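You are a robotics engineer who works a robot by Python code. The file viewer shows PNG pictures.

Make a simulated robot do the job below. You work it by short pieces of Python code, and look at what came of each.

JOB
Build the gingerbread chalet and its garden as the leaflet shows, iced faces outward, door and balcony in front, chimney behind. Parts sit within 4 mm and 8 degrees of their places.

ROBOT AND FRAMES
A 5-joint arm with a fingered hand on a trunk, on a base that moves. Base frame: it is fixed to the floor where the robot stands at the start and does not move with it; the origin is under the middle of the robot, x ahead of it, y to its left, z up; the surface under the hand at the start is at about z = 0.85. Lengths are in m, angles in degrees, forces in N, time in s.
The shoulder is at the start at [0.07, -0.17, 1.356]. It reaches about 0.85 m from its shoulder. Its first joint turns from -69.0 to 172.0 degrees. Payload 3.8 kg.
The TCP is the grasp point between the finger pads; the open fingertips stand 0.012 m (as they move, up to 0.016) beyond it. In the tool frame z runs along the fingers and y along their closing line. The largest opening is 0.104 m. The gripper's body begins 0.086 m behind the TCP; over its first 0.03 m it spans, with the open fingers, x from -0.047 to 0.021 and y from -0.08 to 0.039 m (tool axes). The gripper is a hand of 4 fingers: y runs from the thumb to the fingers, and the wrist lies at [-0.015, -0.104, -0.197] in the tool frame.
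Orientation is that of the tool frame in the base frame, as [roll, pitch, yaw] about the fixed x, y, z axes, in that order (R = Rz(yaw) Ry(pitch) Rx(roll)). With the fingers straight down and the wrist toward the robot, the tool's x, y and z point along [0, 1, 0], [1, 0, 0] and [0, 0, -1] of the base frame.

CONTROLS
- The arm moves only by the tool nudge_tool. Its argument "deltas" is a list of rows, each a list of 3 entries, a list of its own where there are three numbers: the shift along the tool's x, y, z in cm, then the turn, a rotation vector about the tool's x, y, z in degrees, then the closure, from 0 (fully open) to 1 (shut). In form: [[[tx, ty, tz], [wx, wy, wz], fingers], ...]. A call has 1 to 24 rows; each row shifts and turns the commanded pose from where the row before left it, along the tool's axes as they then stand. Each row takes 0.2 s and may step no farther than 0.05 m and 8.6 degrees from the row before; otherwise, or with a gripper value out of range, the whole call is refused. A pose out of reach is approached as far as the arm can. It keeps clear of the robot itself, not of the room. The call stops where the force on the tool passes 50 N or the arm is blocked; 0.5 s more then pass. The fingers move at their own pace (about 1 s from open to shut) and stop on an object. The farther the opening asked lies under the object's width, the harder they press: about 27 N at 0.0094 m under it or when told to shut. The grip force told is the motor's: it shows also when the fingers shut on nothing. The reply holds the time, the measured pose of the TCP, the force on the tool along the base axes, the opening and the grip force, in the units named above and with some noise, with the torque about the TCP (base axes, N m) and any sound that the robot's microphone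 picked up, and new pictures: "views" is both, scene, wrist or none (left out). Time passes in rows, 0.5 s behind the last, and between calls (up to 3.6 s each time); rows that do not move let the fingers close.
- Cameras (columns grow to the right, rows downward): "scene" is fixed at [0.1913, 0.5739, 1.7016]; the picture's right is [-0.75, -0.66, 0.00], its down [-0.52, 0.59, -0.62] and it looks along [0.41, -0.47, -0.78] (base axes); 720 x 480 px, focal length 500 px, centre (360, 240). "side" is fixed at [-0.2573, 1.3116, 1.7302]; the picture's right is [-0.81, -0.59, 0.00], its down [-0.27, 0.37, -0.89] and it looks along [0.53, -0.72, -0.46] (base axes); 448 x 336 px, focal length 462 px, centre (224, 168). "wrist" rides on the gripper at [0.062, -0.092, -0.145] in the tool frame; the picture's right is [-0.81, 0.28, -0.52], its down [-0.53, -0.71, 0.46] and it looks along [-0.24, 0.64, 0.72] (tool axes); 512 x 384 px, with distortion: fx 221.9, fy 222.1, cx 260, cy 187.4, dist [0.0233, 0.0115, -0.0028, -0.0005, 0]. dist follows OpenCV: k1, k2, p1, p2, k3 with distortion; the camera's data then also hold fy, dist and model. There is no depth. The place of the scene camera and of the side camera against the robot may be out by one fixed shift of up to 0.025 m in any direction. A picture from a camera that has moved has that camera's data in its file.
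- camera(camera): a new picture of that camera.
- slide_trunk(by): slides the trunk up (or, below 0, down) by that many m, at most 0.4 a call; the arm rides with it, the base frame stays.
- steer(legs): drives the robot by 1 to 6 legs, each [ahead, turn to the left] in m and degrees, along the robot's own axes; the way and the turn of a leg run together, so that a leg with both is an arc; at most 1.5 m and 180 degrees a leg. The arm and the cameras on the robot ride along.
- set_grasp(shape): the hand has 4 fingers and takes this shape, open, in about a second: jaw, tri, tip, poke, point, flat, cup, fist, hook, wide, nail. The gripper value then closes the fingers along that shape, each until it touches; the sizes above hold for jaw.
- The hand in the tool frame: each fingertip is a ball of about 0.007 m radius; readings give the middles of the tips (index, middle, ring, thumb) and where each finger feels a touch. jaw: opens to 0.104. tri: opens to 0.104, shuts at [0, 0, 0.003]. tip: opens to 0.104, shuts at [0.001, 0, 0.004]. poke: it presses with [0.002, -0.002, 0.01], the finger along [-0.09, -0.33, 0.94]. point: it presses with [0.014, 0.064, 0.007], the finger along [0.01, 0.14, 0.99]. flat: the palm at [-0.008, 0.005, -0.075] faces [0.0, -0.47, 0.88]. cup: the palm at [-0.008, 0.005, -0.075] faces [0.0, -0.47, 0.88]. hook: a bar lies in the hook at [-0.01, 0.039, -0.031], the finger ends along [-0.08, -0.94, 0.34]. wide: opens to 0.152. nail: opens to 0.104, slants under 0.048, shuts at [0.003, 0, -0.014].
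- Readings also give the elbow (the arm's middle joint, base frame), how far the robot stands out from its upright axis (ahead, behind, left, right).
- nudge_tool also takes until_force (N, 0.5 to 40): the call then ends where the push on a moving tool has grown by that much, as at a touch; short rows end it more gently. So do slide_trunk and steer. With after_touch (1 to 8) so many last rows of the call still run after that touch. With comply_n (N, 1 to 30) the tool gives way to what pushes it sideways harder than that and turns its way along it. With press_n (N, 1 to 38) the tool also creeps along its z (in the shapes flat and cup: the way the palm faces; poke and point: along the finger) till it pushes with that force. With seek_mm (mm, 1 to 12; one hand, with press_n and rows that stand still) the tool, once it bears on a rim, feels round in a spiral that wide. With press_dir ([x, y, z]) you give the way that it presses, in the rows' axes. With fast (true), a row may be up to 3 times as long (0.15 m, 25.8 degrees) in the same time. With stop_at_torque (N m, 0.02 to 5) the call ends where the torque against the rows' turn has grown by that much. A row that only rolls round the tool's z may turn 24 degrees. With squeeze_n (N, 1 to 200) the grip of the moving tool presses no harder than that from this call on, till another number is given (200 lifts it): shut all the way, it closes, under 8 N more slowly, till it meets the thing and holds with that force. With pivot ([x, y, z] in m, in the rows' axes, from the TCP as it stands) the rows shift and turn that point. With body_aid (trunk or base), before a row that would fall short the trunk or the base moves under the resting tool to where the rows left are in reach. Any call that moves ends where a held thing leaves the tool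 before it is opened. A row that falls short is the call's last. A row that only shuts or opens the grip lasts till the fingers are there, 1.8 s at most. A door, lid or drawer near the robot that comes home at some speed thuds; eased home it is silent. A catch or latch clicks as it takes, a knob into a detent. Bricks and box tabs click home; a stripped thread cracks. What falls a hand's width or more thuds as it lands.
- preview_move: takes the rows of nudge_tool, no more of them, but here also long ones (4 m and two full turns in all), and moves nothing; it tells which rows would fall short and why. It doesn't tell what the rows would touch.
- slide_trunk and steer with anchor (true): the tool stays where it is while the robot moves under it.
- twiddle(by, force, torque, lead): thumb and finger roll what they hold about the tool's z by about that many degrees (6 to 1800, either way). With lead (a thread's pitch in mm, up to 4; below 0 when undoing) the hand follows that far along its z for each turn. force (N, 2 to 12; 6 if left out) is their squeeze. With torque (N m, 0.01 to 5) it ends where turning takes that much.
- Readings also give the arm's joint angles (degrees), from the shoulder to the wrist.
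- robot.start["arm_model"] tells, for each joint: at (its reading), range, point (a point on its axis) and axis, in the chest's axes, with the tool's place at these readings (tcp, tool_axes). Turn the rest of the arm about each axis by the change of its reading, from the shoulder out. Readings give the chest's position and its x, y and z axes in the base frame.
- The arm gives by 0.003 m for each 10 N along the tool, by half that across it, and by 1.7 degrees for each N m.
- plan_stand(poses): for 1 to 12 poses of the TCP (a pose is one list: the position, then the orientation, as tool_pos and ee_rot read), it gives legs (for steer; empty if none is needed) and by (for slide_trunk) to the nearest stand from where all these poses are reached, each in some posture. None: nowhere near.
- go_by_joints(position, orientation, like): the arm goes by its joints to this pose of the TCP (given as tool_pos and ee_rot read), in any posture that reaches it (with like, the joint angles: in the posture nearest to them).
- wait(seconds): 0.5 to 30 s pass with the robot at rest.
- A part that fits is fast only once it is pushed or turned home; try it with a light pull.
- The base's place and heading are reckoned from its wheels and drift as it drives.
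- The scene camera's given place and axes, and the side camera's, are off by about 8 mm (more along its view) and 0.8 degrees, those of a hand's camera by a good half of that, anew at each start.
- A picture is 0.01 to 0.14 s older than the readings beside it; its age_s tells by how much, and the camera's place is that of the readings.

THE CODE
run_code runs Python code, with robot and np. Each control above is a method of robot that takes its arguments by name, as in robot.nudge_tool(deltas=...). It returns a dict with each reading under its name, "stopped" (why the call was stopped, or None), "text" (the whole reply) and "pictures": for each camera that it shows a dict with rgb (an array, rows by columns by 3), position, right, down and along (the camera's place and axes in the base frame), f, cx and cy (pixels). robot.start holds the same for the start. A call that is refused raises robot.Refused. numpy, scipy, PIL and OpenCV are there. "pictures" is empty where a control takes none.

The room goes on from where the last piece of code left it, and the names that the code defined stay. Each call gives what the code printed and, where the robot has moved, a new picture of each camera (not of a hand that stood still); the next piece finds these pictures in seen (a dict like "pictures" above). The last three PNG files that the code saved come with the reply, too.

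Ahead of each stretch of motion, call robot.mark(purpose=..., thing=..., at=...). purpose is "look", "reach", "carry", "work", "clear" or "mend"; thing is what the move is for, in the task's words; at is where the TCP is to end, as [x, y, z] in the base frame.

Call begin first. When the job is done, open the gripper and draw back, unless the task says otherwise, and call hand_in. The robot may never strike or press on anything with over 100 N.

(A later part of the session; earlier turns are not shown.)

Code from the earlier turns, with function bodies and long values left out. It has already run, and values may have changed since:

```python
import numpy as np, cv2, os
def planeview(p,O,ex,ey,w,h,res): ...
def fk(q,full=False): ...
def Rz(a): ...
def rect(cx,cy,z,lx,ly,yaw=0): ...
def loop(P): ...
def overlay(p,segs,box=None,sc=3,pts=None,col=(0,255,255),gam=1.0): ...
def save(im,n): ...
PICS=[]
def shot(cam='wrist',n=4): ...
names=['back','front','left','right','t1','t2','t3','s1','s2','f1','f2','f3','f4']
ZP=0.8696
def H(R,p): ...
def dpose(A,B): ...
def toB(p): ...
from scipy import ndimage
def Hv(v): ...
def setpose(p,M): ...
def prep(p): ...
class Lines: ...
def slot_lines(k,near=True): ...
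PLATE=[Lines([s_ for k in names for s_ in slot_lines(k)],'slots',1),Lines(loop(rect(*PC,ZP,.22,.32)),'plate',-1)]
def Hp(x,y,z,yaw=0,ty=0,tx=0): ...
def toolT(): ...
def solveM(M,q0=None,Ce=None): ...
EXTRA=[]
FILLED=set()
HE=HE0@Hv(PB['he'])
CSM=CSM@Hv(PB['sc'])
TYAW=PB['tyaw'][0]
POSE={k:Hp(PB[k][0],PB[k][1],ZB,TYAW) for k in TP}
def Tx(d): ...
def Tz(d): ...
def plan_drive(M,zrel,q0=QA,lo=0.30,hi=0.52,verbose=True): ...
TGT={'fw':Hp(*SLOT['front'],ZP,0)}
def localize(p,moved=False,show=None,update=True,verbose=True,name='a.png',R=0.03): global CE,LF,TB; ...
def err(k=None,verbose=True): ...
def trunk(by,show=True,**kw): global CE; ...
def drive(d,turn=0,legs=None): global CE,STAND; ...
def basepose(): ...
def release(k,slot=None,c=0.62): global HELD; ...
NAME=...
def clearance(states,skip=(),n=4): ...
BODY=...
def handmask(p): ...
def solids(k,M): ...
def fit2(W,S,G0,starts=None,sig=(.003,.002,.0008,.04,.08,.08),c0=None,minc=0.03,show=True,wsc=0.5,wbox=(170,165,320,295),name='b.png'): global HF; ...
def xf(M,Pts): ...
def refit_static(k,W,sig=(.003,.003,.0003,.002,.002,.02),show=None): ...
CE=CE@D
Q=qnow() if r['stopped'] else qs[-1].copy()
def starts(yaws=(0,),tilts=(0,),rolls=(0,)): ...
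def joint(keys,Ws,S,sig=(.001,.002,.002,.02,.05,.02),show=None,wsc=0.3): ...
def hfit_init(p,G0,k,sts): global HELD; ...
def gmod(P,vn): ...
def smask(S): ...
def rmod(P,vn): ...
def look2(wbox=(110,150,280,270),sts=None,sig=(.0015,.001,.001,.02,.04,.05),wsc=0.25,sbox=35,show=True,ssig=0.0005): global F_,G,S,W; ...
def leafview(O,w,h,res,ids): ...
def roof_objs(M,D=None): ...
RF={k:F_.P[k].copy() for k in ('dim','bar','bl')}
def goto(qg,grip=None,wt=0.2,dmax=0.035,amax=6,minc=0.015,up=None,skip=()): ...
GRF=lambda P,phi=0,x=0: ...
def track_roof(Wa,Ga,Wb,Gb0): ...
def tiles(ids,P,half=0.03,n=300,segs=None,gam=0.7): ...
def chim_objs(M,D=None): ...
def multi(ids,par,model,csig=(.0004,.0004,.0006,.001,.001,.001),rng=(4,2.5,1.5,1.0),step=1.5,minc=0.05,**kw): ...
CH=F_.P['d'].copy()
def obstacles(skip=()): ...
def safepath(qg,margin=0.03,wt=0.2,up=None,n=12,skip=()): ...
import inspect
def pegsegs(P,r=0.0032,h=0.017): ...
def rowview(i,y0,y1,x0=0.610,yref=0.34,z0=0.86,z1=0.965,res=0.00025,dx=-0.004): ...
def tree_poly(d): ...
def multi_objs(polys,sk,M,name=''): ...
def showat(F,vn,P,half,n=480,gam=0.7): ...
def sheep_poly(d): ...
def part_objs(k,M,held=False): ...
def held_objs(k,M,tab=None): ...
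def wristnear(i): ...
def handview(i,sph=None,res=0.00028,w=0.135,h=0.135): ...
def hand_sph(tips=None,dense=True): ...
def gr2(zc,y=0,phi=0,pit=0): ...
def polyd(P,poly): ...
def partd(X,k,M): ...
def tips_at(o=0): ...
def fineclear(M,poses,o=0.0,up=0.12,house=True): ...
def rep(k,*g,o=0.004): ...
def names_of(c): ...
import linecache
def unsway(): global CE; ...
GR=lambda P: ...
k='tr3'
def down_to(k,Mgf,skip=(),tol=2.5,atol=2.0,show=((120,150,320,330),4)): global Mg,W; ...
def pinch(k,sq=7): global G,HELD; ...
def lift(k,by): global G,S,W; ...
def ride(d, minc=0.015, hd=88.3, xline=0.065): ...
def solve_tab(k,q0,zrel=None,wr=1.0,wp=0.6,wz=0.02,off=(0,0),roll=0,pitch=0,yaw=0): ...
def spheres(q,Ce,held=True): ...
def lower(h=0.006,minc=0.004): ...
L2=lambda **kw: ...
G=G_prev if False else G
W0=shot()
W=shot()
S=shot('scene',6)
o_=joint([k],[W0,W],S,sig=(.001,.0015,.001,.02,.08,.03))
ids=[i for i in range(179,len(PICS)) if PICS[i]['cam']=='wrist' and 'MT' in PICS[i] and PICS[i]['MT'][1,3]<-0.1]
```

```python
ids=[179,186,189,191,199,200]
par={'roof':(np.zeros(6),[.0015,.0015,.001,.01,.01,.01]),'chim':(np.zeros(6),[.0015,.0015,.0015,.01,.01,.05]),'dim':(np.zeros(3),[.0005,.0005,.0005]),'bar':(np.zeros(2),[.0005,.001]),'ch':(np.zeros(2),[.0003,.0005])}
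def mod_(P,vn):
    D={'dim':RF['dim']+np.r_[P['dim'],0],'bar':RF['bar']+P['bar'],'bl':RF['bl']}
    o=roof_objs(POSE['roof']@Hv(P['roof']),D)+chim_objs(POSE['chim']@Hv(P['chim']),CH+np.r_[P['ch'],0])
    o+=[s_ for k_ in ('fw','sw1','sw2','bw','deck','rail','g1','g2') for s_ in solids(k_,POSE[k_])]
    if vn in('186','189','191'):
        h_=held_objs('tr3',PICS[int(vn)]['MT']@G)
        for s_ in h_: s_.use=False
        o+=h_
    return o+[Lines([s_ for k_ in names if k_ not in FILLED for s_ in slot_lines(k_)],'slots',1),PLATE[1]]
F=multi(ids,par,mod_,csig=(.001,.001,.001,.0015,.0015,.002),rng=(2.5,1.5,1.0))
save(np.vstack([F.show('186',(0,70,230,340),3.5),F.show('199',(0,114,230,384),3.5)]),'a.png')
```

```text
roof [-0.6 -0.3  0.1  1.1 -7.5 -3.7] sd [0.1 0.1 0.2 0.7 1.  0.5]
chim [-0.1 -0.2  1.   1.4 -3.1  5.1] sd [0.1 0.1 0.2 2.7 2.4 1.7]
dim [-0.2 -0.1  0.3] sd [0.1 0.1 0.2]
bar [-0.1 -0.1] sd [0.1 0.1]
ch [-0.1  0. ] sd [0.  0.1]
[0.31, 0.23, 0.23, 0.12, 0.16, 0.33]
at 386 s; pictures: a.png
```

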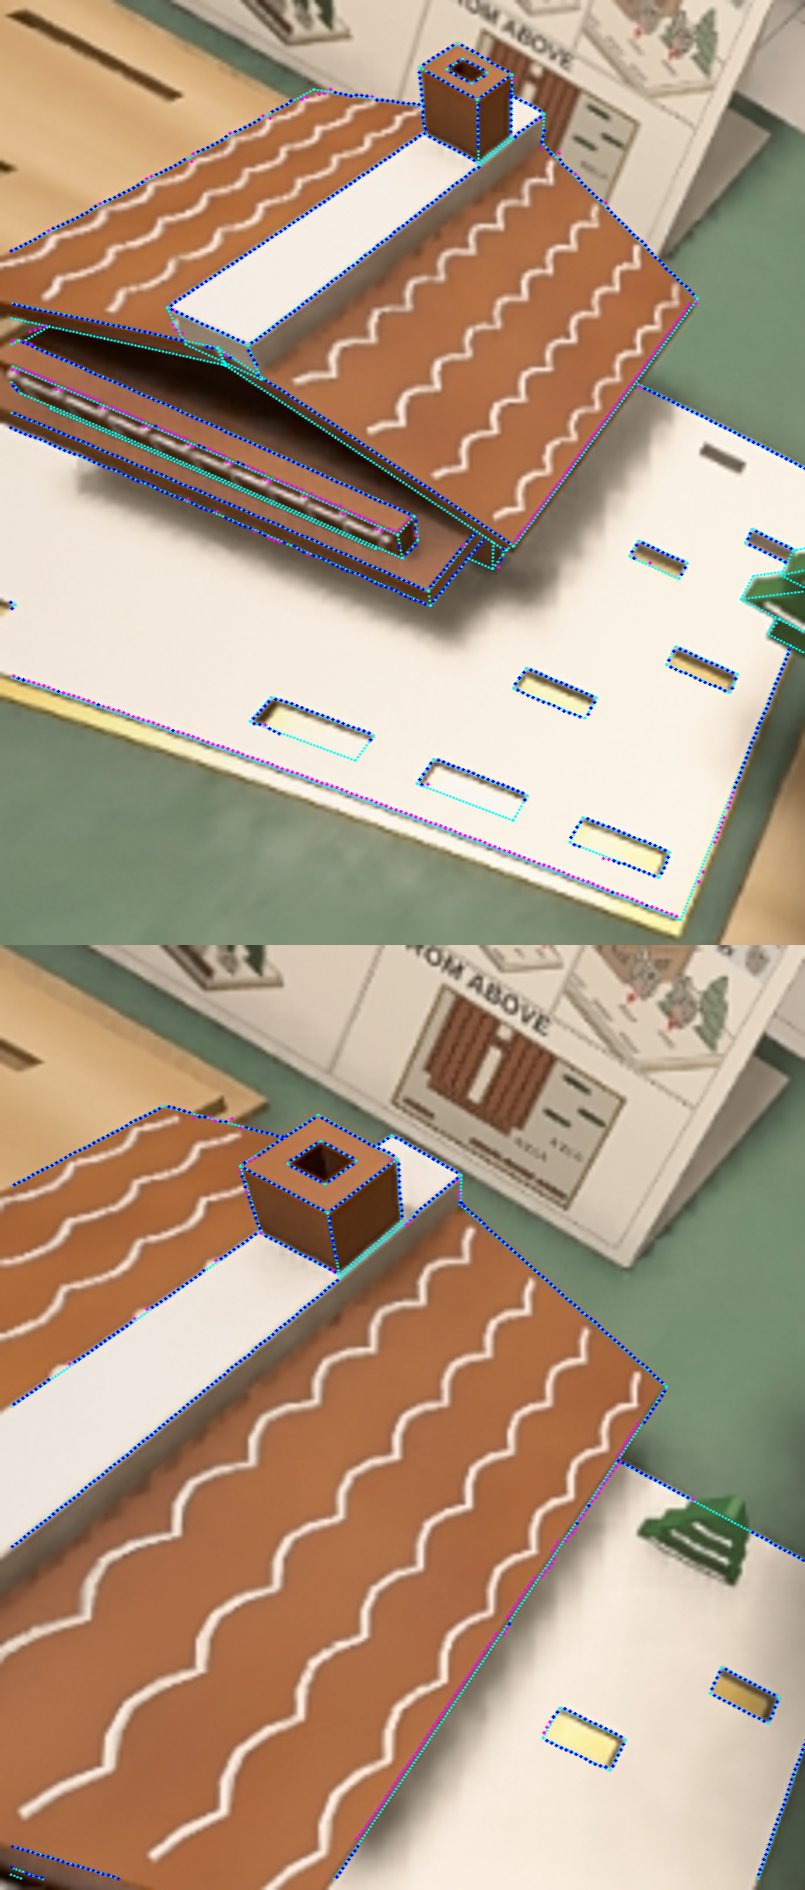

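```python
POSE['roof']=POSE['roof']@Hv(F.P['roof']); POSE['chim']=POSE['chim']@Hv(F.P['chim']); RF['dim']=RF['dim']+np.r_[F.P['dim'],0]; RF['bar']=RF['bar']+F.P['bar']; POSE['tr3'][2,3]=ZP
localize(W)
GR=lambda P:P@gr2(0.030,0,8)
k='tr2'; d,qg=plan_drive(GR(POSE[k]),-0.38,np.array([16,37,91,-96,84.]),0.44,0.53)
robot.mark(purpose='reach',thing=NAME[k],at=toB(GR(POSE[k])[:3,3]))
print(basepose()); clearance([(Q,CE@Tx(s_)) for s_ in np.linspace(0,d,40)])
```

```text
loc d [ 0.6  0.6  0.2  1.8 -2.5 -0.7] sd [0.1 0.1 0.1 0.3 0.5 0.4] n 704 res 0.20 inl 0.84 | vs plan [ 0.59  0.63 -0.22 -0.15  0.17 -0.04] tcp [ 0.7133 -0.3156  1.0781]
drive 0.722 q [ 15.  37.  94. -98.  84.] zrel -0.384 xrel 0.492 yrel -0.482
[ 0.047 -0.838  1.4   86.099]
clear: [('chim', 0.023, 7), ('bar', 0.052, 7), ('slab-1', 0.061, 7), ('slab1', 0.061, 7)]
at 386 s; pictures: none, as the robot has not moved
```

```python
def arcT(d,turn):
    a=np.radians(turn); return H(Rz(turn),[d,0,0] if abs(a)<1e-6 else [d*np.sin(a)/a,d*(1-np.cos(a))/a,0])
def plan_ride(M,zrel,q0,lo,hi,hd=88.3,xline=0.065):
    global CE
    C0=CE.copy(); b=basepose(); d,q=plan_drive(M,zrel,q0,lo,hi,False)
    turn=float(np.clip((hd+np.sign(d)*np.degrees((b[0]-xline)/1.2))-b[3],-2,2)) if abs(d)>0.25 else 0
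    if abs(turn)<0.7: turn=0
    try:
        for _ in range(2): CE=C0@arcT(d,turn); dd,q=plan_drive(M,zrel,q0,lo,hi,_==1); d+=dd
        CE=C0@arcT(d,turn); print('leg',round(d,3),round(turn,1),'ends',basepose())
    finally: CE=C0
    return d,turn,q
def ride(d,turn=0,minc=0.015):
    assert clearance([(Q,CE@arcT(s_*d,s_*turn)) for s_ in np.linspace(0,1,max(3,int(abs(d)/0.015)))])>minc
    drive(d,turn); W=shot()
    try: localize(W,True)
    except AssertionError as e: print('LOC',e)
    unsway(); print('base',basepose()); return W
d,turn,qg=plan_ride(GR(POSE[k]),-0.38,qg,0.44,0.53); W=ride(d,turn)
q,dz=solveM(GR(POSE[k]),qg); print(q.round(1),dz,fk(q)[0])
```

```text
drive -0.000 q [ 18.  37.  88. -96.  83.] zrel -0.382 xrel 0.504 yrel -0.502
leg 0.698 1.3 ends [ 0.086 -0.141  1.402 87.441]
clear: [('chim', 0.023, 8), ('bar', 0.052, 8), ('slab1', 0.061, 9), ('slab-1', 0.061, 9)]
drove [0.706 0.009] 1.3  
coarse [14.6831 -0.0105 -0.006   0.03  ] of 35
loc d [-12.3 -10.6   0.2   1.3   0.1   0.4] sd [ 1.   2.1  1.   1.7  2.  19.1] n 16 res 0.44 inl 0.56 | vs plan [-13.99 -10.01   0.23   0.02   0.1   -0.01] tcp [0.7257 0.3946 1.0802]
LOC poor localization
sway [-0.1 -0.9  0.5]
base [ 0.086 -0.133  1.401 87.515]
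[ 15.7  37.1  87.3 -93.2  84.7] -0.09592912328673725 [ 0.4956 -0.5038 -0.4023]
at 390 s; pictures: scene, wrist, side
```

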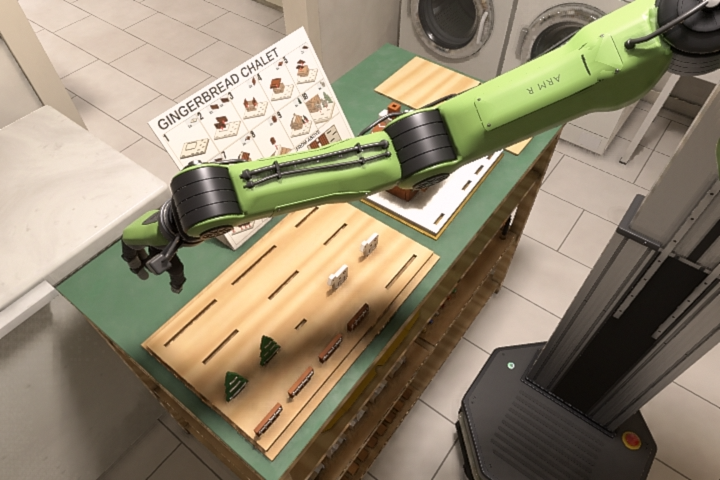

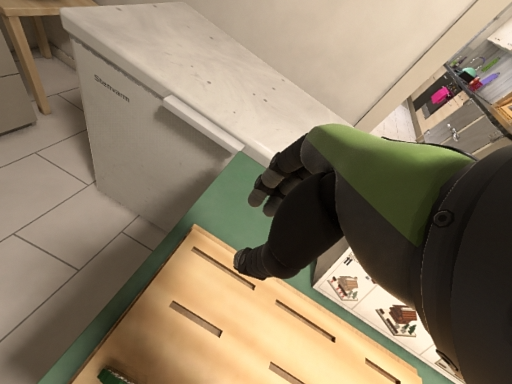

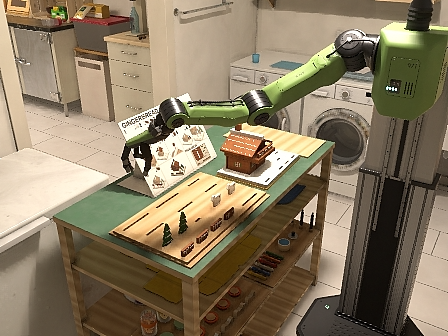

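```python
ids=[i for i in range(100,len(PICS)) if PICS[i]['cam']=='wrist' and 'MT' in PICS[i] and PICS[i]['MT'][1,3]>0.0]; print([(i,PICS[i]['MT'][:3,3].round(2).tolist()) for i in ids])
ZT=0.867
def topv(i,res=0.0006):
    p=PICS[i]; c=setpose(p,p['MT']@HE) if p['cam']=='wrist' else setpose(p,CSM); im=planeview(c,[0.86,0.52,ZT],[0,-1,0],[-1,0,0],0.56,0.40,res).copy()
    for y in np.arange(0,0.51,0.05): u=int((0.52-y)/res); cv2.line(im,(u,0),(u,10),(0,0,255),1); cv2.putText(im,'%d'%round(y*1000),(u-14,24),0,0.4,(0,0,255),1)
    for x in np.arange(0.5,0.85,0.05): v=int((0.86-x)/res); cv2.line(im,(0,v),(10,v),(0,0,255),1); cv2.putText(im,'%d'%round(x*1000),(12,v+4),0,0.4,(0,0,255),1)
    return im
save(np.vstack([np.hstack([topv(181),topv(182)]),np.hstack([topv(162),topv(200)])]),'a.png')
```

```text
[(103, [0.69, 0.38, 1.0]), (104, [0.7, 0.38, 0.99]), (105, [0.7, 0.38, 0.91]), (106, [0.7, 0.38, 1.03]), (117, [0.69, 0.22, 1.21]), (118, [0.69, 0.22, 1.0]), (119, [0.69, 0.21, 0.99]), (131, [0.52, 0.01, 1.05]), (132, [0.52, 0.01, 0.93]), (133, [0.52, 0.01, 0.93]), (134, [0.52, 0.01, 0.93]), (136, [0.52, 0.01, 1.03]), (161, [0.67, 0.01, 1.09]), (181, [0.73, 0.26, 1.08]), (182, [0.61, 0.26, 1.1]), (183, [0.61, 0.26, 1.1]), (184, [0.61, 0.26, 0.92])]
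at 390 s; pictures: a.png
```

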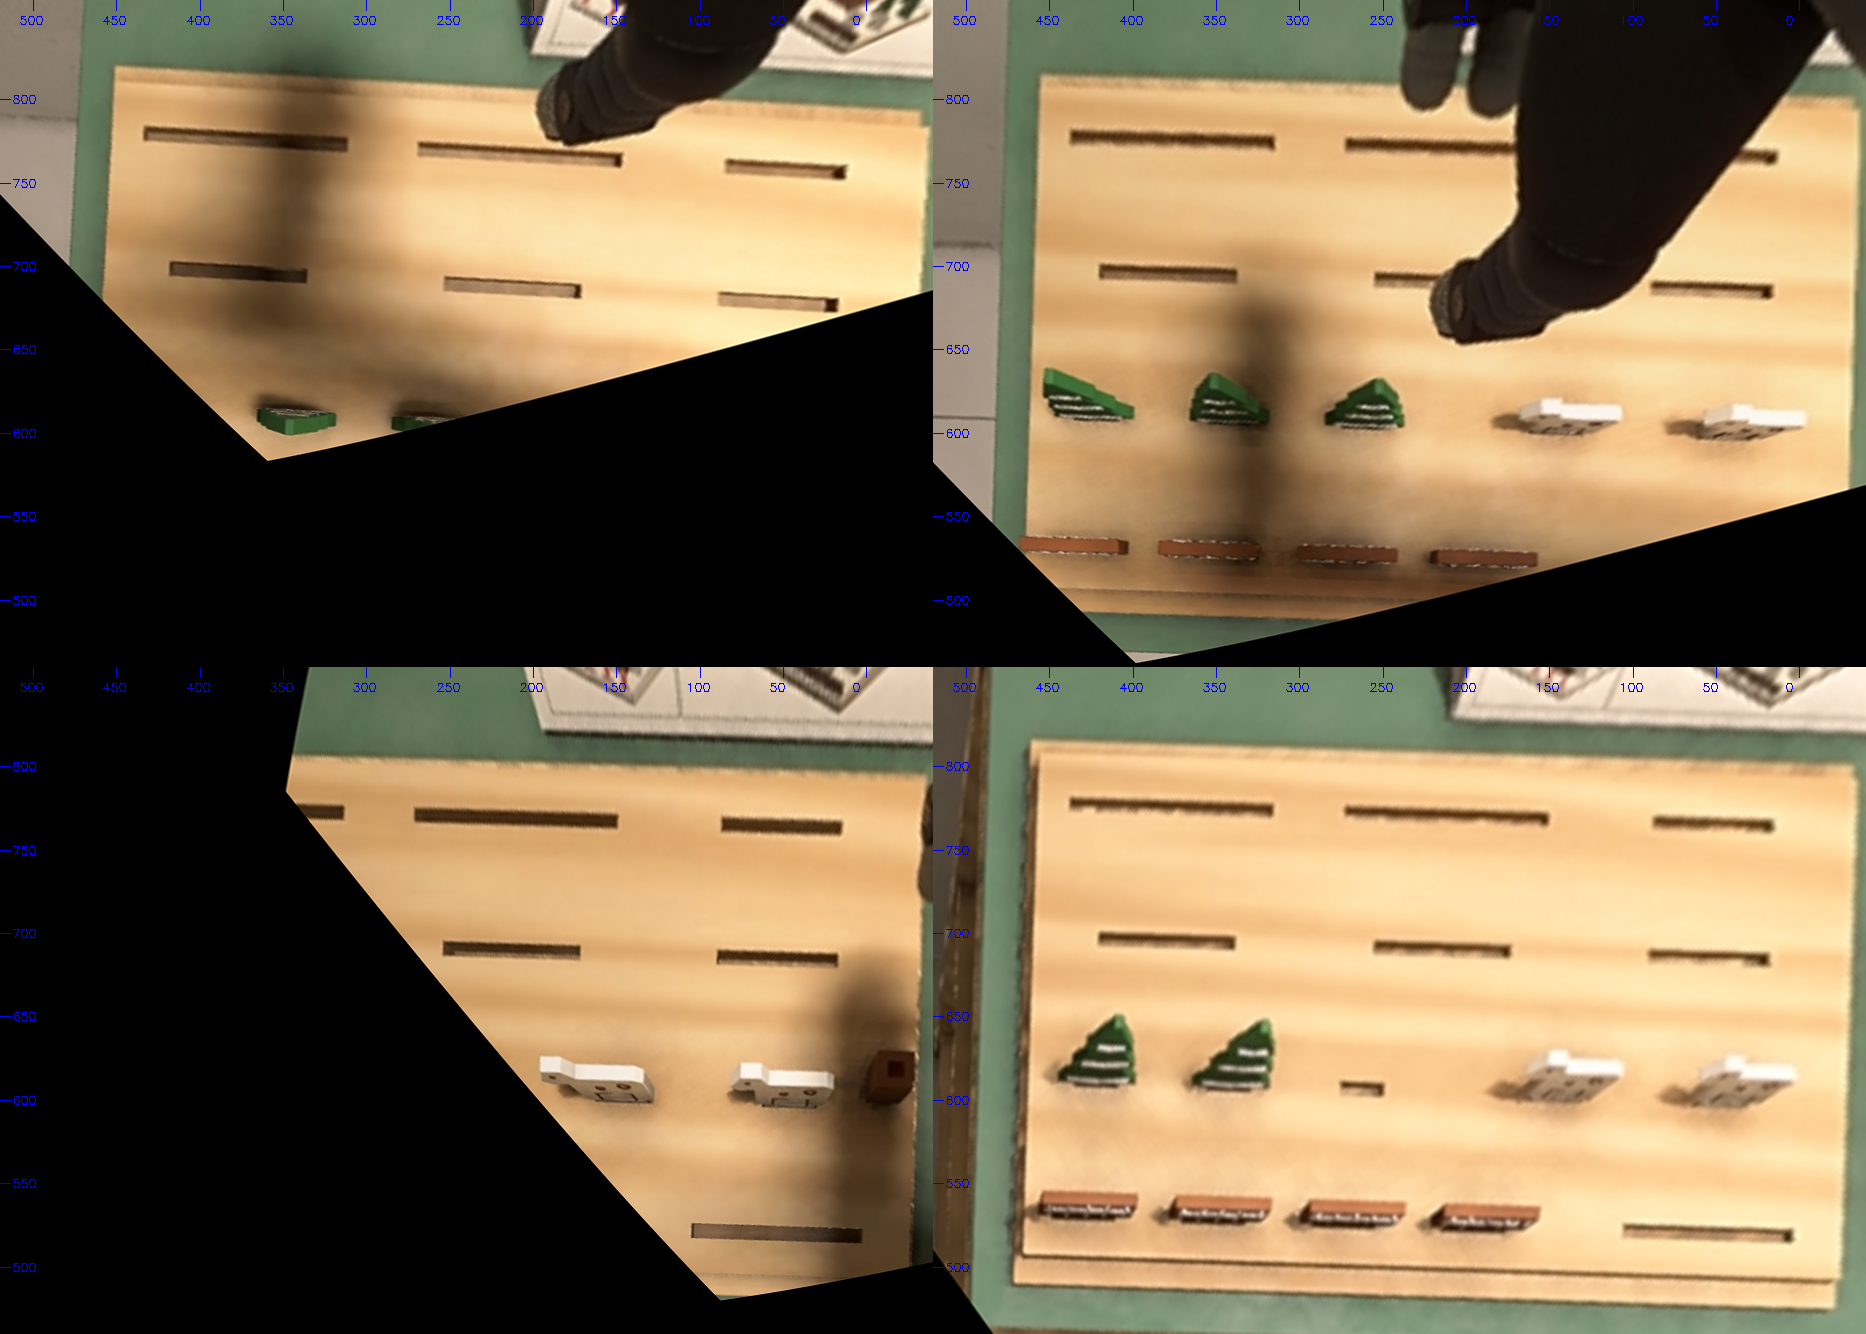

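```python
TS0=np.array([(0.776,0.376,.1224),(0.771,0.211,.1224),(0.7655,0.051,.0724),(0.6955,0.379,.0824),(0.6905,0.2135,.0824),(0.6855,0.054,.0724),(0.520,0.054,.1024)])
def tslot(x,y,l,z=ZT,yaw=TYAW,w=0.0094): return loop(xf(Hp(x,y,z,yaw),rect(0,0,0,w,l)))
def mod_(P,vn):
    o=[Lines([s_ for (x,y,l),dd in zip(TS0,P['s'].reshape(-1,2)) for s_ in tslot(x+dd[0],y+dd[1],l,ZT+P['z'][0],TYAW+P['z'][1])],'ts',1)]
    ks=['tr1','tr2','sh1','sh2','fe1','fe2','fe3','fe4']
    return o+[s_ for k_ in ks for s_ in solids(k_,POSE[k_])]
F=multi([131,132,162,163,182,184],{'s':(np.zeros(14),[.002]*14),'z':(np.zeros(2),[.001,.003])},mod_,rng=(3,2,1.5,1.0))
TS=TS0+np.c_[F.P['s'].reshape(-1,2),np.zeros(7)]; ZT+=F.P['z'][0]; TYAW2=TYAW+F.P['z'][1]
EXTRA.append(Lines([s_ for x,y,l in TS for s_ in tslot(x,y,l,ZT,TYAW2)],'ts',1))
localize(W,True,show=((0,130,512,384),3.6)); unsway(); print(basepose())
q,dz=solveM(GR(POSE[k]),qg); print(q.round(1),dz,fk(q)[0])
```

```text
s [ 0.4  0.5  0.3  1.1  0.9 -0.6  0.7  0.4  0.7  0.2  0.7  0.   0.4 -0.7] sd [0.1 0.1 0.1 0.1 0.1 0.2 0.1 0.1 0.1 0.1 0.1 0.1 0.  0.1]
z [-0.8 -0.8] sd [0.1 0.7]
[0.17, 0.14, 0.16, 0.19, 0.31, 0.26]
coarse [197.6796  -0.009   -0.006    0.015 ] of 287
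loc d [-8.6 -5.8  0.1  0.2  0.1 13.3] sd [0.4 0.2 0.3 1.1 1.7 0.4] n 282 res 0.17 inl 0.97 | vs plan [-10.38  -6.12   0.58   0.01   0.09   0.73] tcp [0.7294 0.3994 1.0801]
sway [-0.1 -0.9  0.5]
[ 0.083 -0.146  1.403 88.243]
[ 18.   37.5  85.2 -93.2  83.9] -0.1049064530021862 [ 0.5028 -0.5132 -0.3937]
at 390 s; pictures: a.png
```

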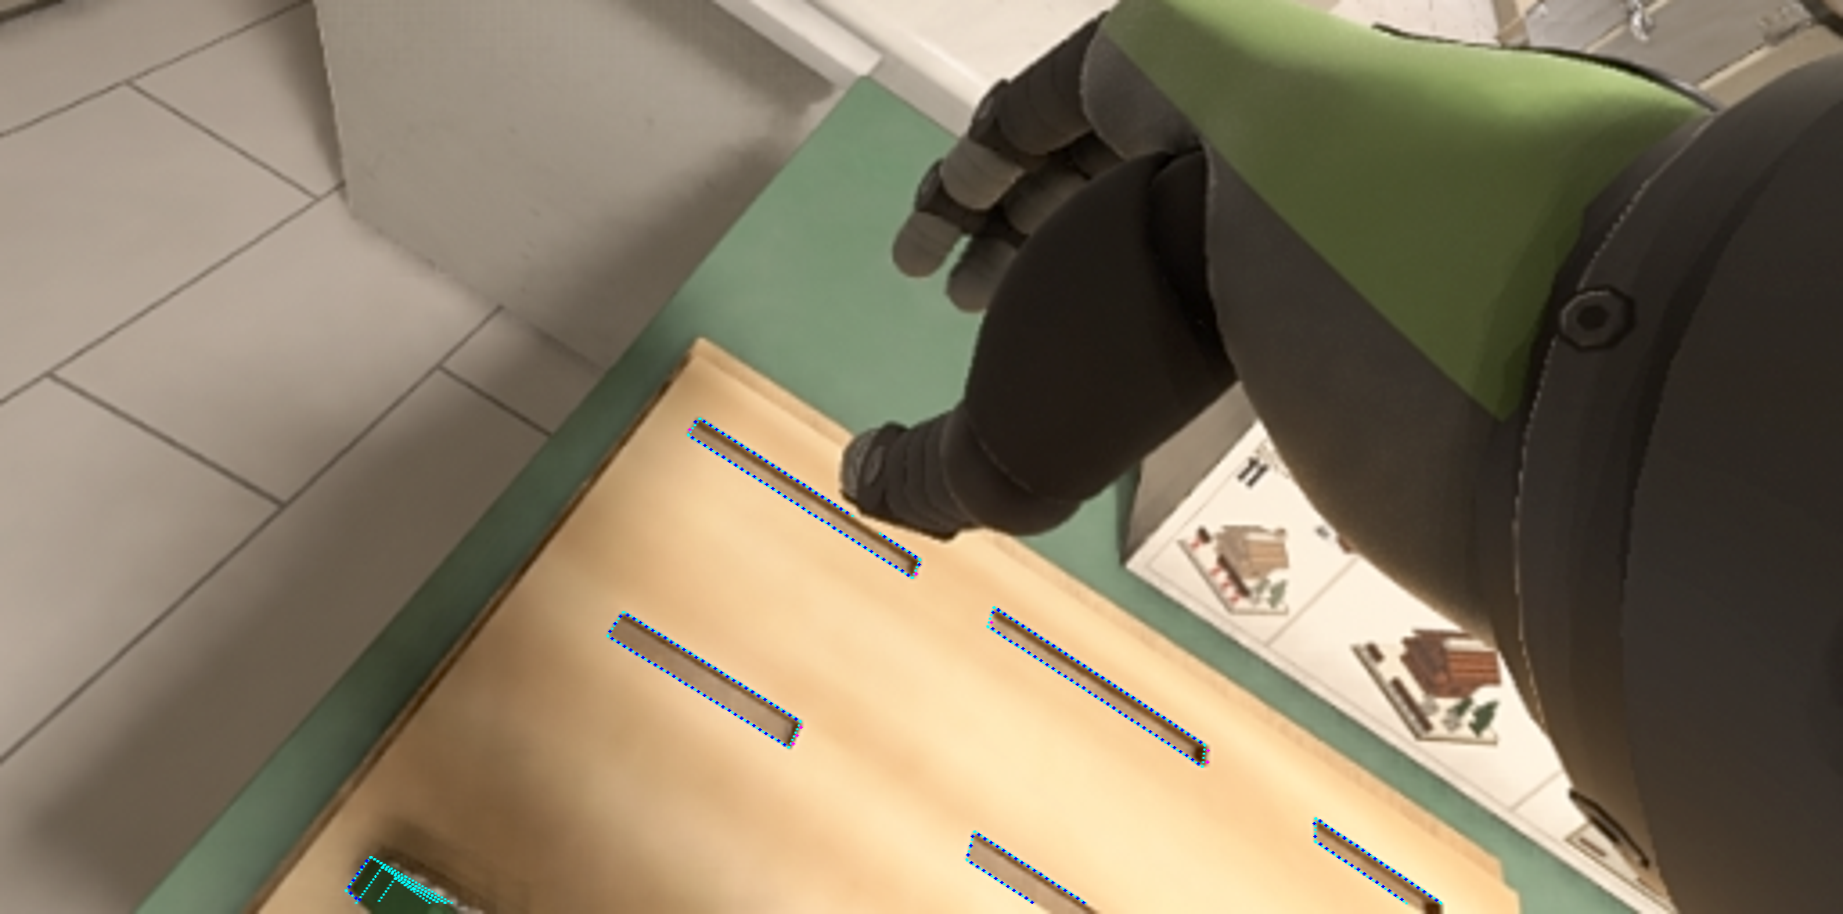

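```python
def over_and_down(k,q,tol=2.0,**kw):
    global W
    goto(q,dmax=0.03,amax=5,**kw); W=shot(); localize(W); P=refit_static(k,W,sig=(.002,.002,.0007,.003,.003,.01)); e=dpose(toolT(),GR(P)); print('off',e)
    if np.abs(e[:2]).max()<tol and np.abs(e[3:]).max()<2: down_to(k,GR); return True
over_and_down(k,q)
```

```text
clear: [('tr2', 0.061, 8), ('tr1', 0.076, 8), ('fe2', 0.116, 8), ('fe3', 0.124, 8)]
arm 8 rows; joints-cmd [ 0.1  0.   0.1 -0.2  0. ] F [0.3, -0.1, 1.1] gap 0.0387 
loc d [ 0.1 -1.1 -0.6  1.1  0.6  0.1] sd [0.1 0.1 0.1 0.5 0.6 0.2] n 473 res 0.29 inl 0.76 | vs plan [-0.17 -0.49  0.08 -0.01  0.04 -0.1 ] tcp [0.6107 0.3407 1.0094]
tr2 moved [ 0.   0.3 -0.   1.7 -0.9 -0.8] sd [0.2 0.1 0.6 1.9 2.1 5.1] n 56 res 0.14
off [   0.15    0.71 -105.02    0.11   -0.09    0.06]
tr2 moved [ 0.   0.3 -0.   1.6 -1.  -1.5] sd [0.2 0.1 0.6 1.9 2.  5.1] n 56 res 0.14
to grasp [   0.16    0.7  -105.04    0.1    -0.1     0.02]
clear: [('table', 0.022, 5), ('fe2', 0.042, 5), ('tr1', 0.046, 4), ('fe3', 0.056, 5)]
trunk -0.1050 F [-0.1, -0.6, -0.4] M [0.01, -0.01, 0.01] gap 0.0387 up left 0.188  
loc d [-0.1  0.4 -1.   4.6  1.2  1.8] sd [0.  0.  0.  0.4 0.4 0.2] n 520 res 0.24 inl 0.75 | vs plan [ 0.12  0.17  0.99  0.16 -0.07  0.04] tcp [0.6108 0.3408 0.9053]
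tr2 moved [ 0.1  0.1 -0.5 -1.1 -1.3 -7.4] sd [0.4 0.1 0.6 2.4 3.7 8.4] n 38 res 0.14
at grasp [ 0.15  0.46 -1.45 -0.21 -0.04 -0.37]
at 393 s; pictures: scene, wrist, side, c.png
```

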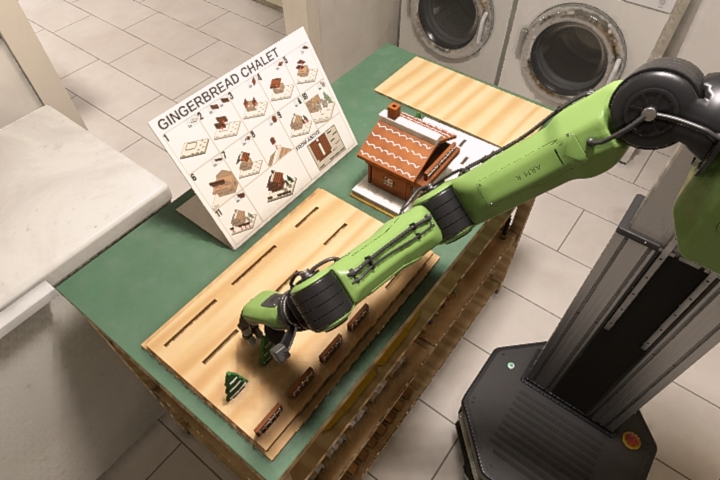

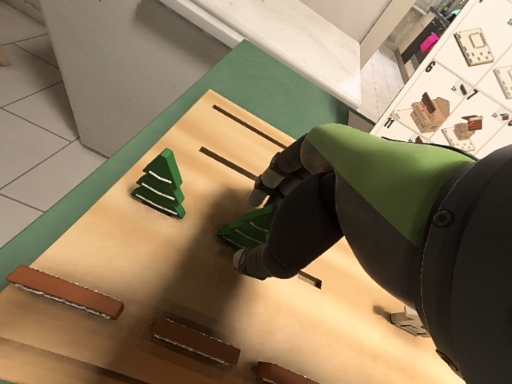

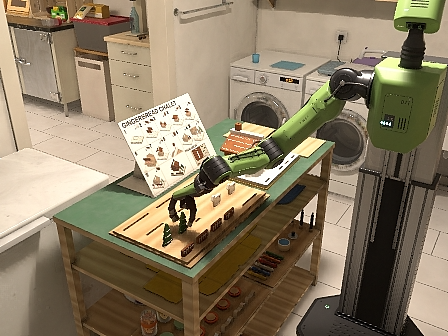

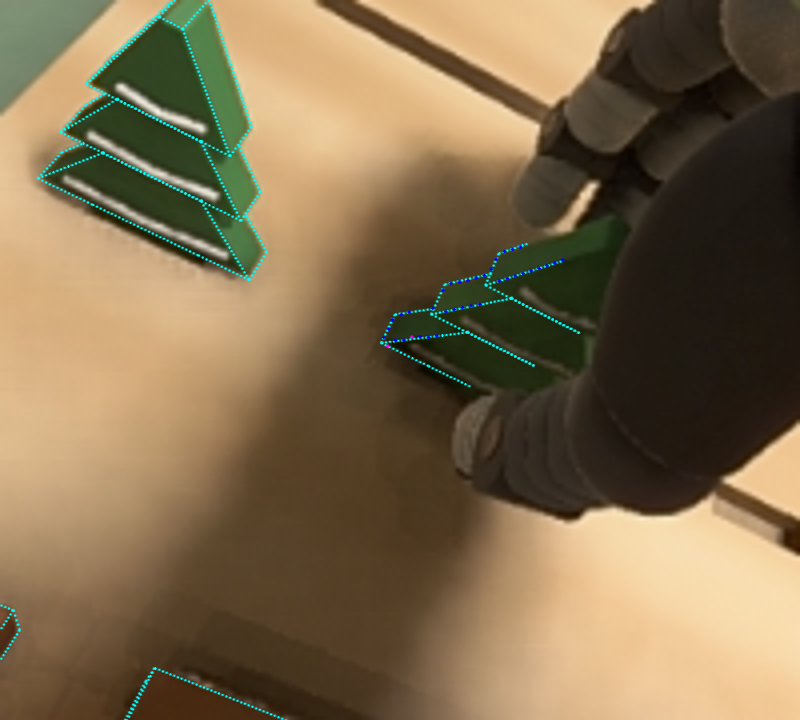

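```python
if pinch(k): lift(k,0.18)
```

```text
grip 1.0 gap 0.0004 Fg 7.0 F [-0.04, -0.11, 0.26] M [-0.02, 0.01, 0.01] touch [[0.0091, 0.0049, 0.0041], [-0.0095, 0.0033, 0.0049], None, [-0.0002, -0.0031, 0.004]]  
[[0.0081, 0.0097, 0.0045], [-0.0085, 0.0092, 0.0049], [-0.0253, -0.0077, -0.056], [-0.0006, -0.0091, 0.0039]]
trunk 0.1800 F [0.6, 0.6, -0.6] M [0.01, -0.01, -0.04] gap 0.0023 up left 0.008  
touch [[0.0078, 0.0049, 0.0027], [-0.0083, 0.004, 0.0044], None, [-0.0002, -0.0043, 0.0041]]
loc d [ 0.7  1.  -0.3 -2.6  0.9 -2.7] sd [0.1 0.1 0.2 0.5 0.7 0.2] n 411 res 0.29 inl 0.85 | vs plan [ 0.19  0.94 -2.31 -0.42  0.15 -0.09] tcp [0.611  0.3418 1.083 ]
held d [  2.9  -0.4  -0.1  33.8  80.3 -68.5] sd [0.3 0.1 0.5 2.6 2.9 6.2] ['W n115 res0.16']
part rot [ 1.5  4.6 -6.2]
at 398 s; pictures: scene, wrist, side, b.png
```

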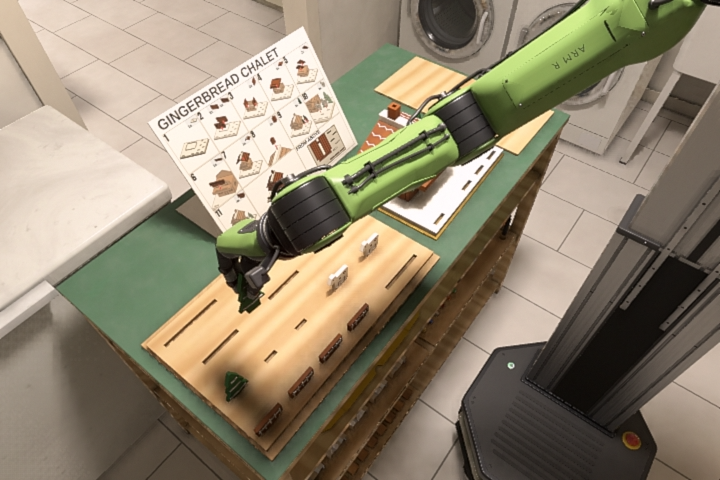

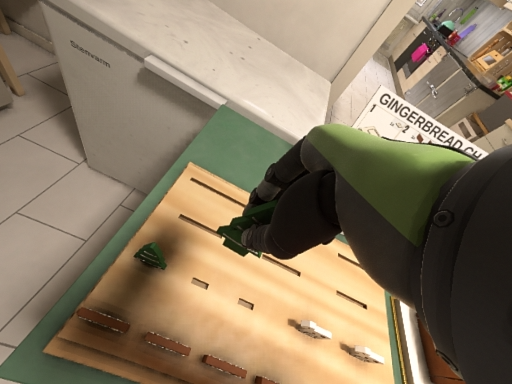

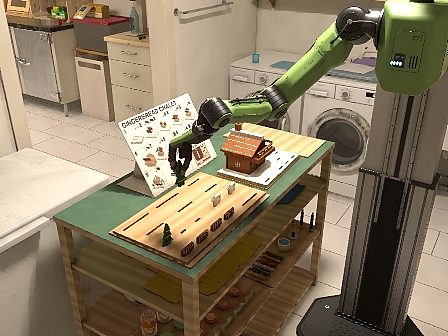

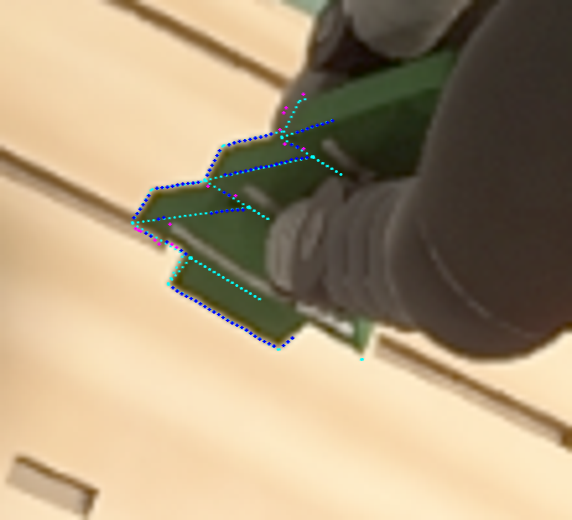

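```python
PADC=H(np.eye(3),[0,-0.0005,0.0036])
L2(); Mt=TGT[k]@np.linalg.inv(G); d,turn,qg=plan_ride(Mt,-0.41,np.array([28,38,68,-81,76.]),0.46,0.57)
print(fineclear(Mt,{'tr3':POSE['tr3']},0.004))
```

```text
loc d [ 0.   0.  -0.3 -2.6  1.1 -0. ] sd [0.1 0.1 0.2 0.5 0.7 0.2] n 412 res 0.28 inl 0.84 | vs plan [ 0.02  0.01  0.02 -0.    0.01 -0.  ] tcp [0.611  0.3418 1.083 ]
held d [ 0.  -0.   0.1  0.9  2.9  8.8] sd [0.4 0.1 0.5 2.5 3.1 5.9] score [82. 25.]
tab bottom vs slot mm (across,along,up) [-35.77 656.19 166.87] rot deg [ 1.62  4.78 -5.71]
drive 0.000 q [ 17.  41.  78. -81.  78.] zrel -0.410 xrel 0.500 yrel -0.563
leg -0.643 -0.7 ends [ 0.058 -0.786  1.479 87.441]
([('slab-1', np.float64(0.02018380769782923)), ('tr3', np.float64(0.020700639405889898)), ('deck', np.float64(0.03782018896233367)), ('sw1', np.float64(0.04260354732876519)), ('fw', np.float64(0.0577460881420948)), ('g1', np.float64(0.05820632167929494)), ('rail', np.float64(0.07518291447802099)), ('slab1', np.float64(0.09735859066664254)), ('sw2', np.float64(0.17433807908202784))], np.float64(0.022893897340419356))
at 398 s; pictures: b.png
```

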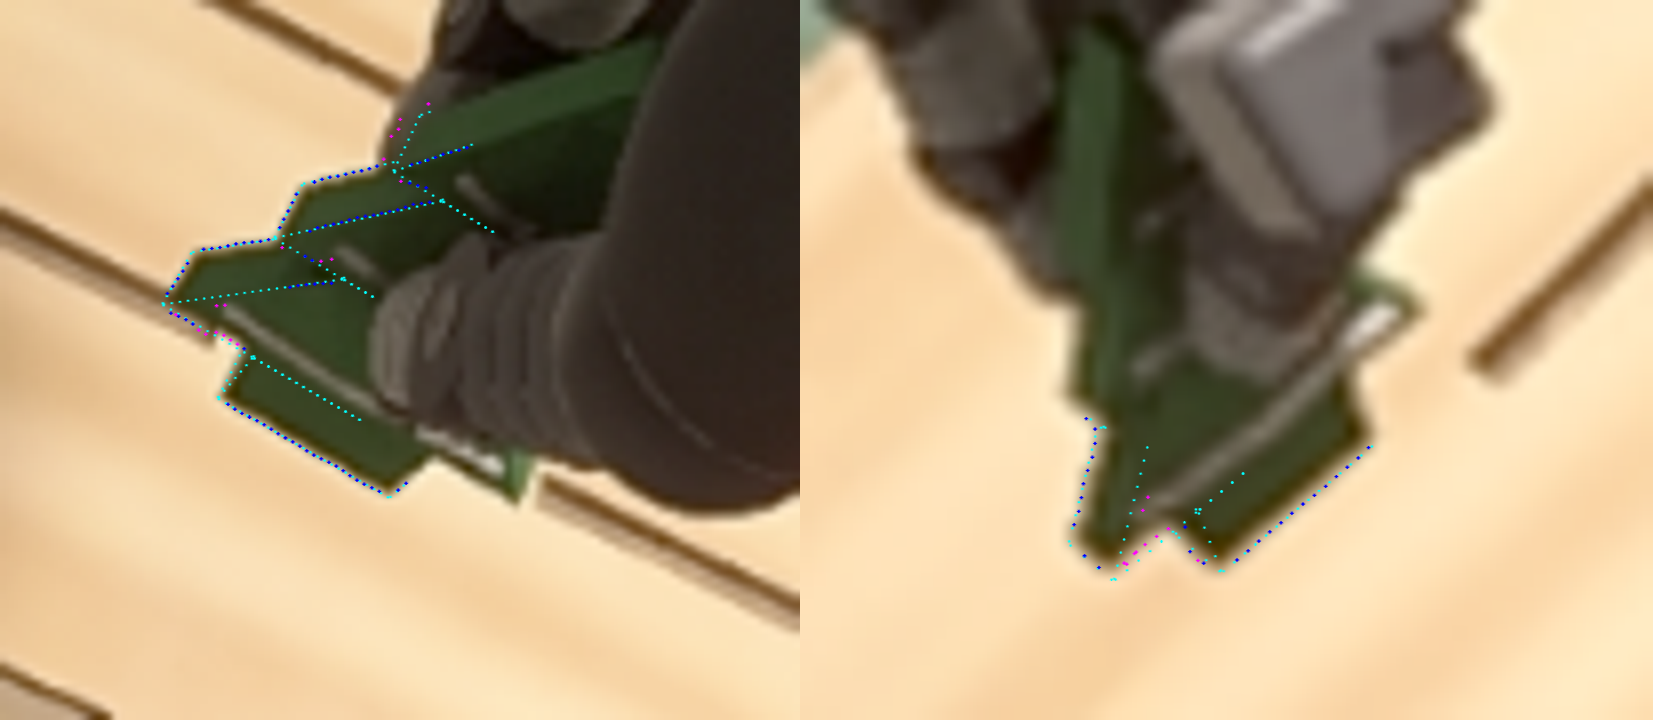

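```python
W=ride(d,turn); G=fit2(W,None,G,starts=starts((-3,0,3),(-3,0,3),(0,)),sig=(.0015,.0015,.001,.03,.04,.04),wbox=(190,190,300,290))
q=solve_tab(k,qg,-0.39,wz=0.03)
```

```text
clear: [('bar', 0.023, 32), ('slab1', 0.032, 32), ('slab-1', 0.032, 33), ('rail', 0.073, 29)]
drove [-0.646  0.005] -1.4  
coarse [525.8702  -0.006    0.0135   0.0075] of 998
loc d [-5.1 13.4 -0.5  1.  -1.6  9.6] sd [0.1 0.1 0.1 0.3 0.3 0.2] n 1279 res 0.26 inl 0.75 | vs plan [-4.23 13.73  1.05  0.38 -0.19  0.53] tcp [ 0.5926 -0.3029  1.0855]
sway [-0.1 -1.8  0.9]
base [ 0.057 -0.78   1.476 87.35 ]
held d [  0.7   0.1  -0.4 -46.7 -27.5 -16.5] sd [0.6 0.1 0.8 2.9 4.2 5.7] ['W n96 res0.13']
tab [ -0.    0.  125.8] rot [-0.21 -1.83 -0.02] q [ 12.7  40.5  78.  -76.   81.2] zrel -0.434
at 402 s; pictures: scene, wrist, side, b.png
```

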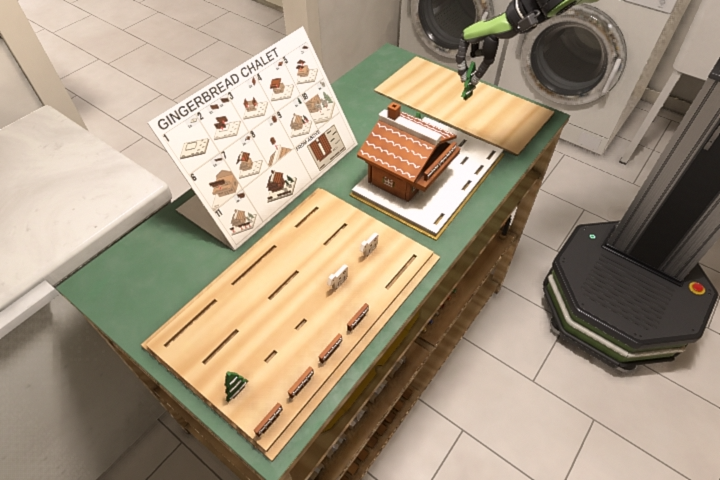

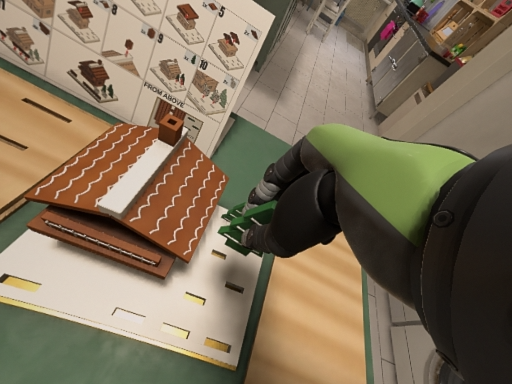

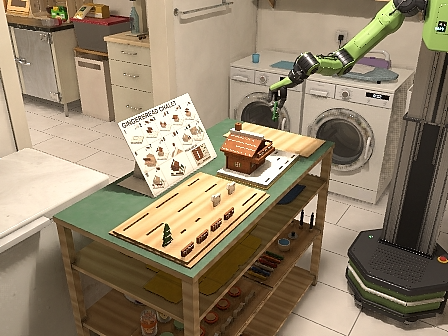

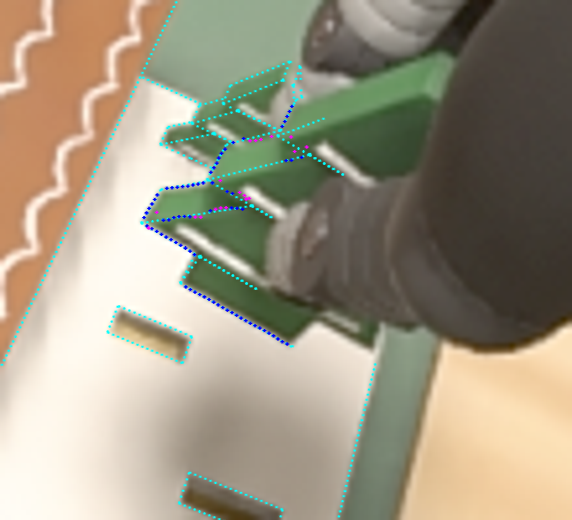

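```python
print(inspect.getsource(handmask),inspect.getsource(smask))
L2(); unsway(); q=solve_tab(k,qg,-0.42,wz=0.02)
```

```text
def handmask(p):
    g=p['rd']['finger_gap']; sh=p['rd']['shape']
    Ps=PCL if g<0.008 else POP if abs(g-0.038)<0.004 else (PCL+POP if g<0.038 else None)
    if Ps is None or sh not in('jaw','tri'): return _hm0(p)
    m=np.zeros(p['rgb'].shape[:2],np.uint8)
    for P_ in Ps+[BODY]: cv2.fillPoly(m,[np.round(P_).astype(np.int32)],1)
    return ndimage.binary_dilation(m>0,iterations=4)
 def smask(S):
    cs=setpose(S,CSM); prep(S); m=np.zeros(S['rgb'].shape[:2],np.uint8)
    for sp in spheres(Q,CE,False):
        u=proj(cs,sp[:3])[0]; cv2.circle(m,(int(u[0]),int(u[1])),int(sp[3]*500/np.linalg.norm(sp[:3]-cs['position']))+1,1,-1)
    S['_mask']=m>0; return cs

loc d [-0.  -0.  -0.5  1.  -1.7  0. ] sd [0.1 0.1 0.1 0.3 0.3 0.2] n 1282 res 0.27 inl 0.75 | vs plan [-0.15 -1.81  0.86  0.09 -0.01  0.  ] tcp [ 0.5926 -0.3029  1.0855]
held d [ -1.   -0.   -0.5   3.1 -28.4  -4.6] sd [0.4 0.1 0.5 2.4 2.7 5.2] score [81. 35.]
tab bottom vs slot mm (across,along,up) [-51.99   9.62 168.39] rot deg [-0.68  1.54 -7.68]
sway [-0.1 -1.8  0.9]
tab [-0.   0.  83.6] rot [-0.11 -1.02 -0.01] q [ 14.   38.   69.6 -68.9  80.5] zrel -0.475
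at 402 s; pictures: b.png
```

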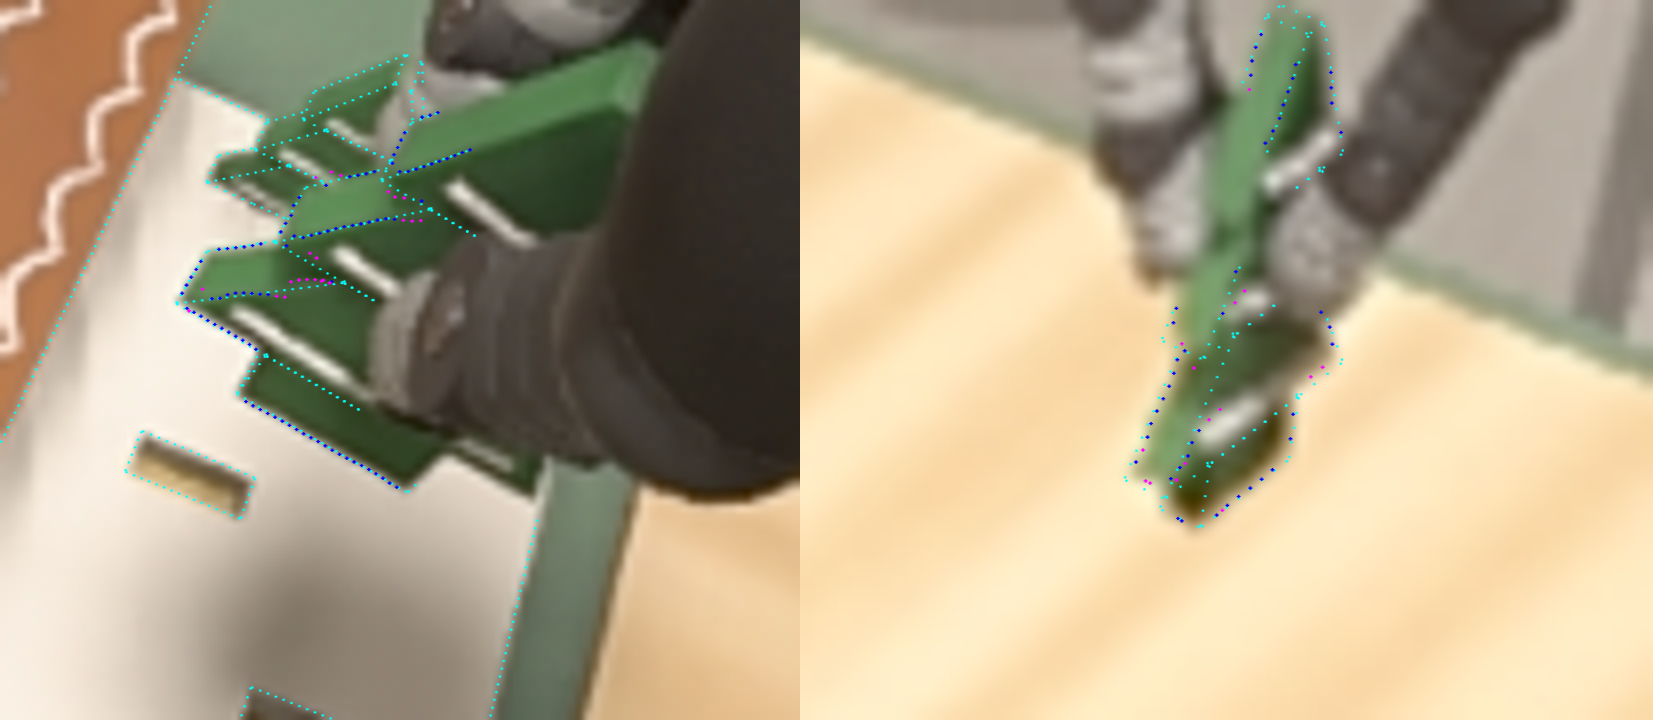

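```python
THUMB=np.array([(372,340),(385,290),(430,272),(470,232),(540,240),(605,225),(640,100),(700,0),(760,-120),(1100,-200),(1200,400),(800,490),(720,502),(640,485),(600,467),(520,452),(420,420),(380,395)])/8+195
def thumbmask(W):
    prep(W); m=np.zeros(W['rgb'].shape[:2],np.uint8); cv2.fillPoly(m,[np.round(THUMB*16).astype(np.int32)],1,cv2.LINE_8,4); cv2.fillPoly(m,[np.round(BODY).astype(np.int32)],1)
    W2=dict(W); W2['_mask']=ndimage.binary_dilation(m>0,iterations=3); return W2
src=inspect.getsource(look2).replace("W=shot(); localize(W); S=shot('scene',6);","W=shot(); localize(W); W=thumbmask(W); S=shot('scene',6);"); 
def redefine(src):
    nm='redef%d'%len(linecache.cache); linecache.cache[nm]=(len(src),None,src.splitlines(True),nm); exec(compile(src,nm,'exec'),globals())
redefine(src)
L2(); unsway(); q=solve_tab(k,qg,-0.45,wz=0.02); print(clearance([(x,CE) for x in np.linspace(Q,q,8)]))
```

```text
loc d [ 0.   0.  -0.5  1.  -1.6 -0. ] sd [0.1 0.1 0.1 0.3 0.3 0.2] n 1280 res 0.26 inl 0.75 | vs plan [-0.14 -1.79  0.87  0.1  -0.   -0.  ] tcp [ 0.5926 -0.3029  1.0855]
held d [ 0.1 -0.1  0.4  1.1 -0.7 17.1] sd [0.2 0.1 0.4 1.4 2.2 2.8] score [112.  38.]
tab bottom vs slot mm (across,along,up) [-51.88   9.61 168.8 ] rot deg [-0.61  1.5  -6.7 ]
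sway [-0.1 -1.8  0.9]
tab [-0.   0.  81.2] rot [-0.06 -0.52 -0.  ] q [ 14.6  37.7  68.5 -69.   81. ] zrel -0.478
clear: [('slab-1', 0.017, 7), ('deck', 0.039, 7), ('sw1', 0.051, 7), ('fw', 0.057, 7)]
0.017342126413006472
at 402 s; pictures: b.png
```

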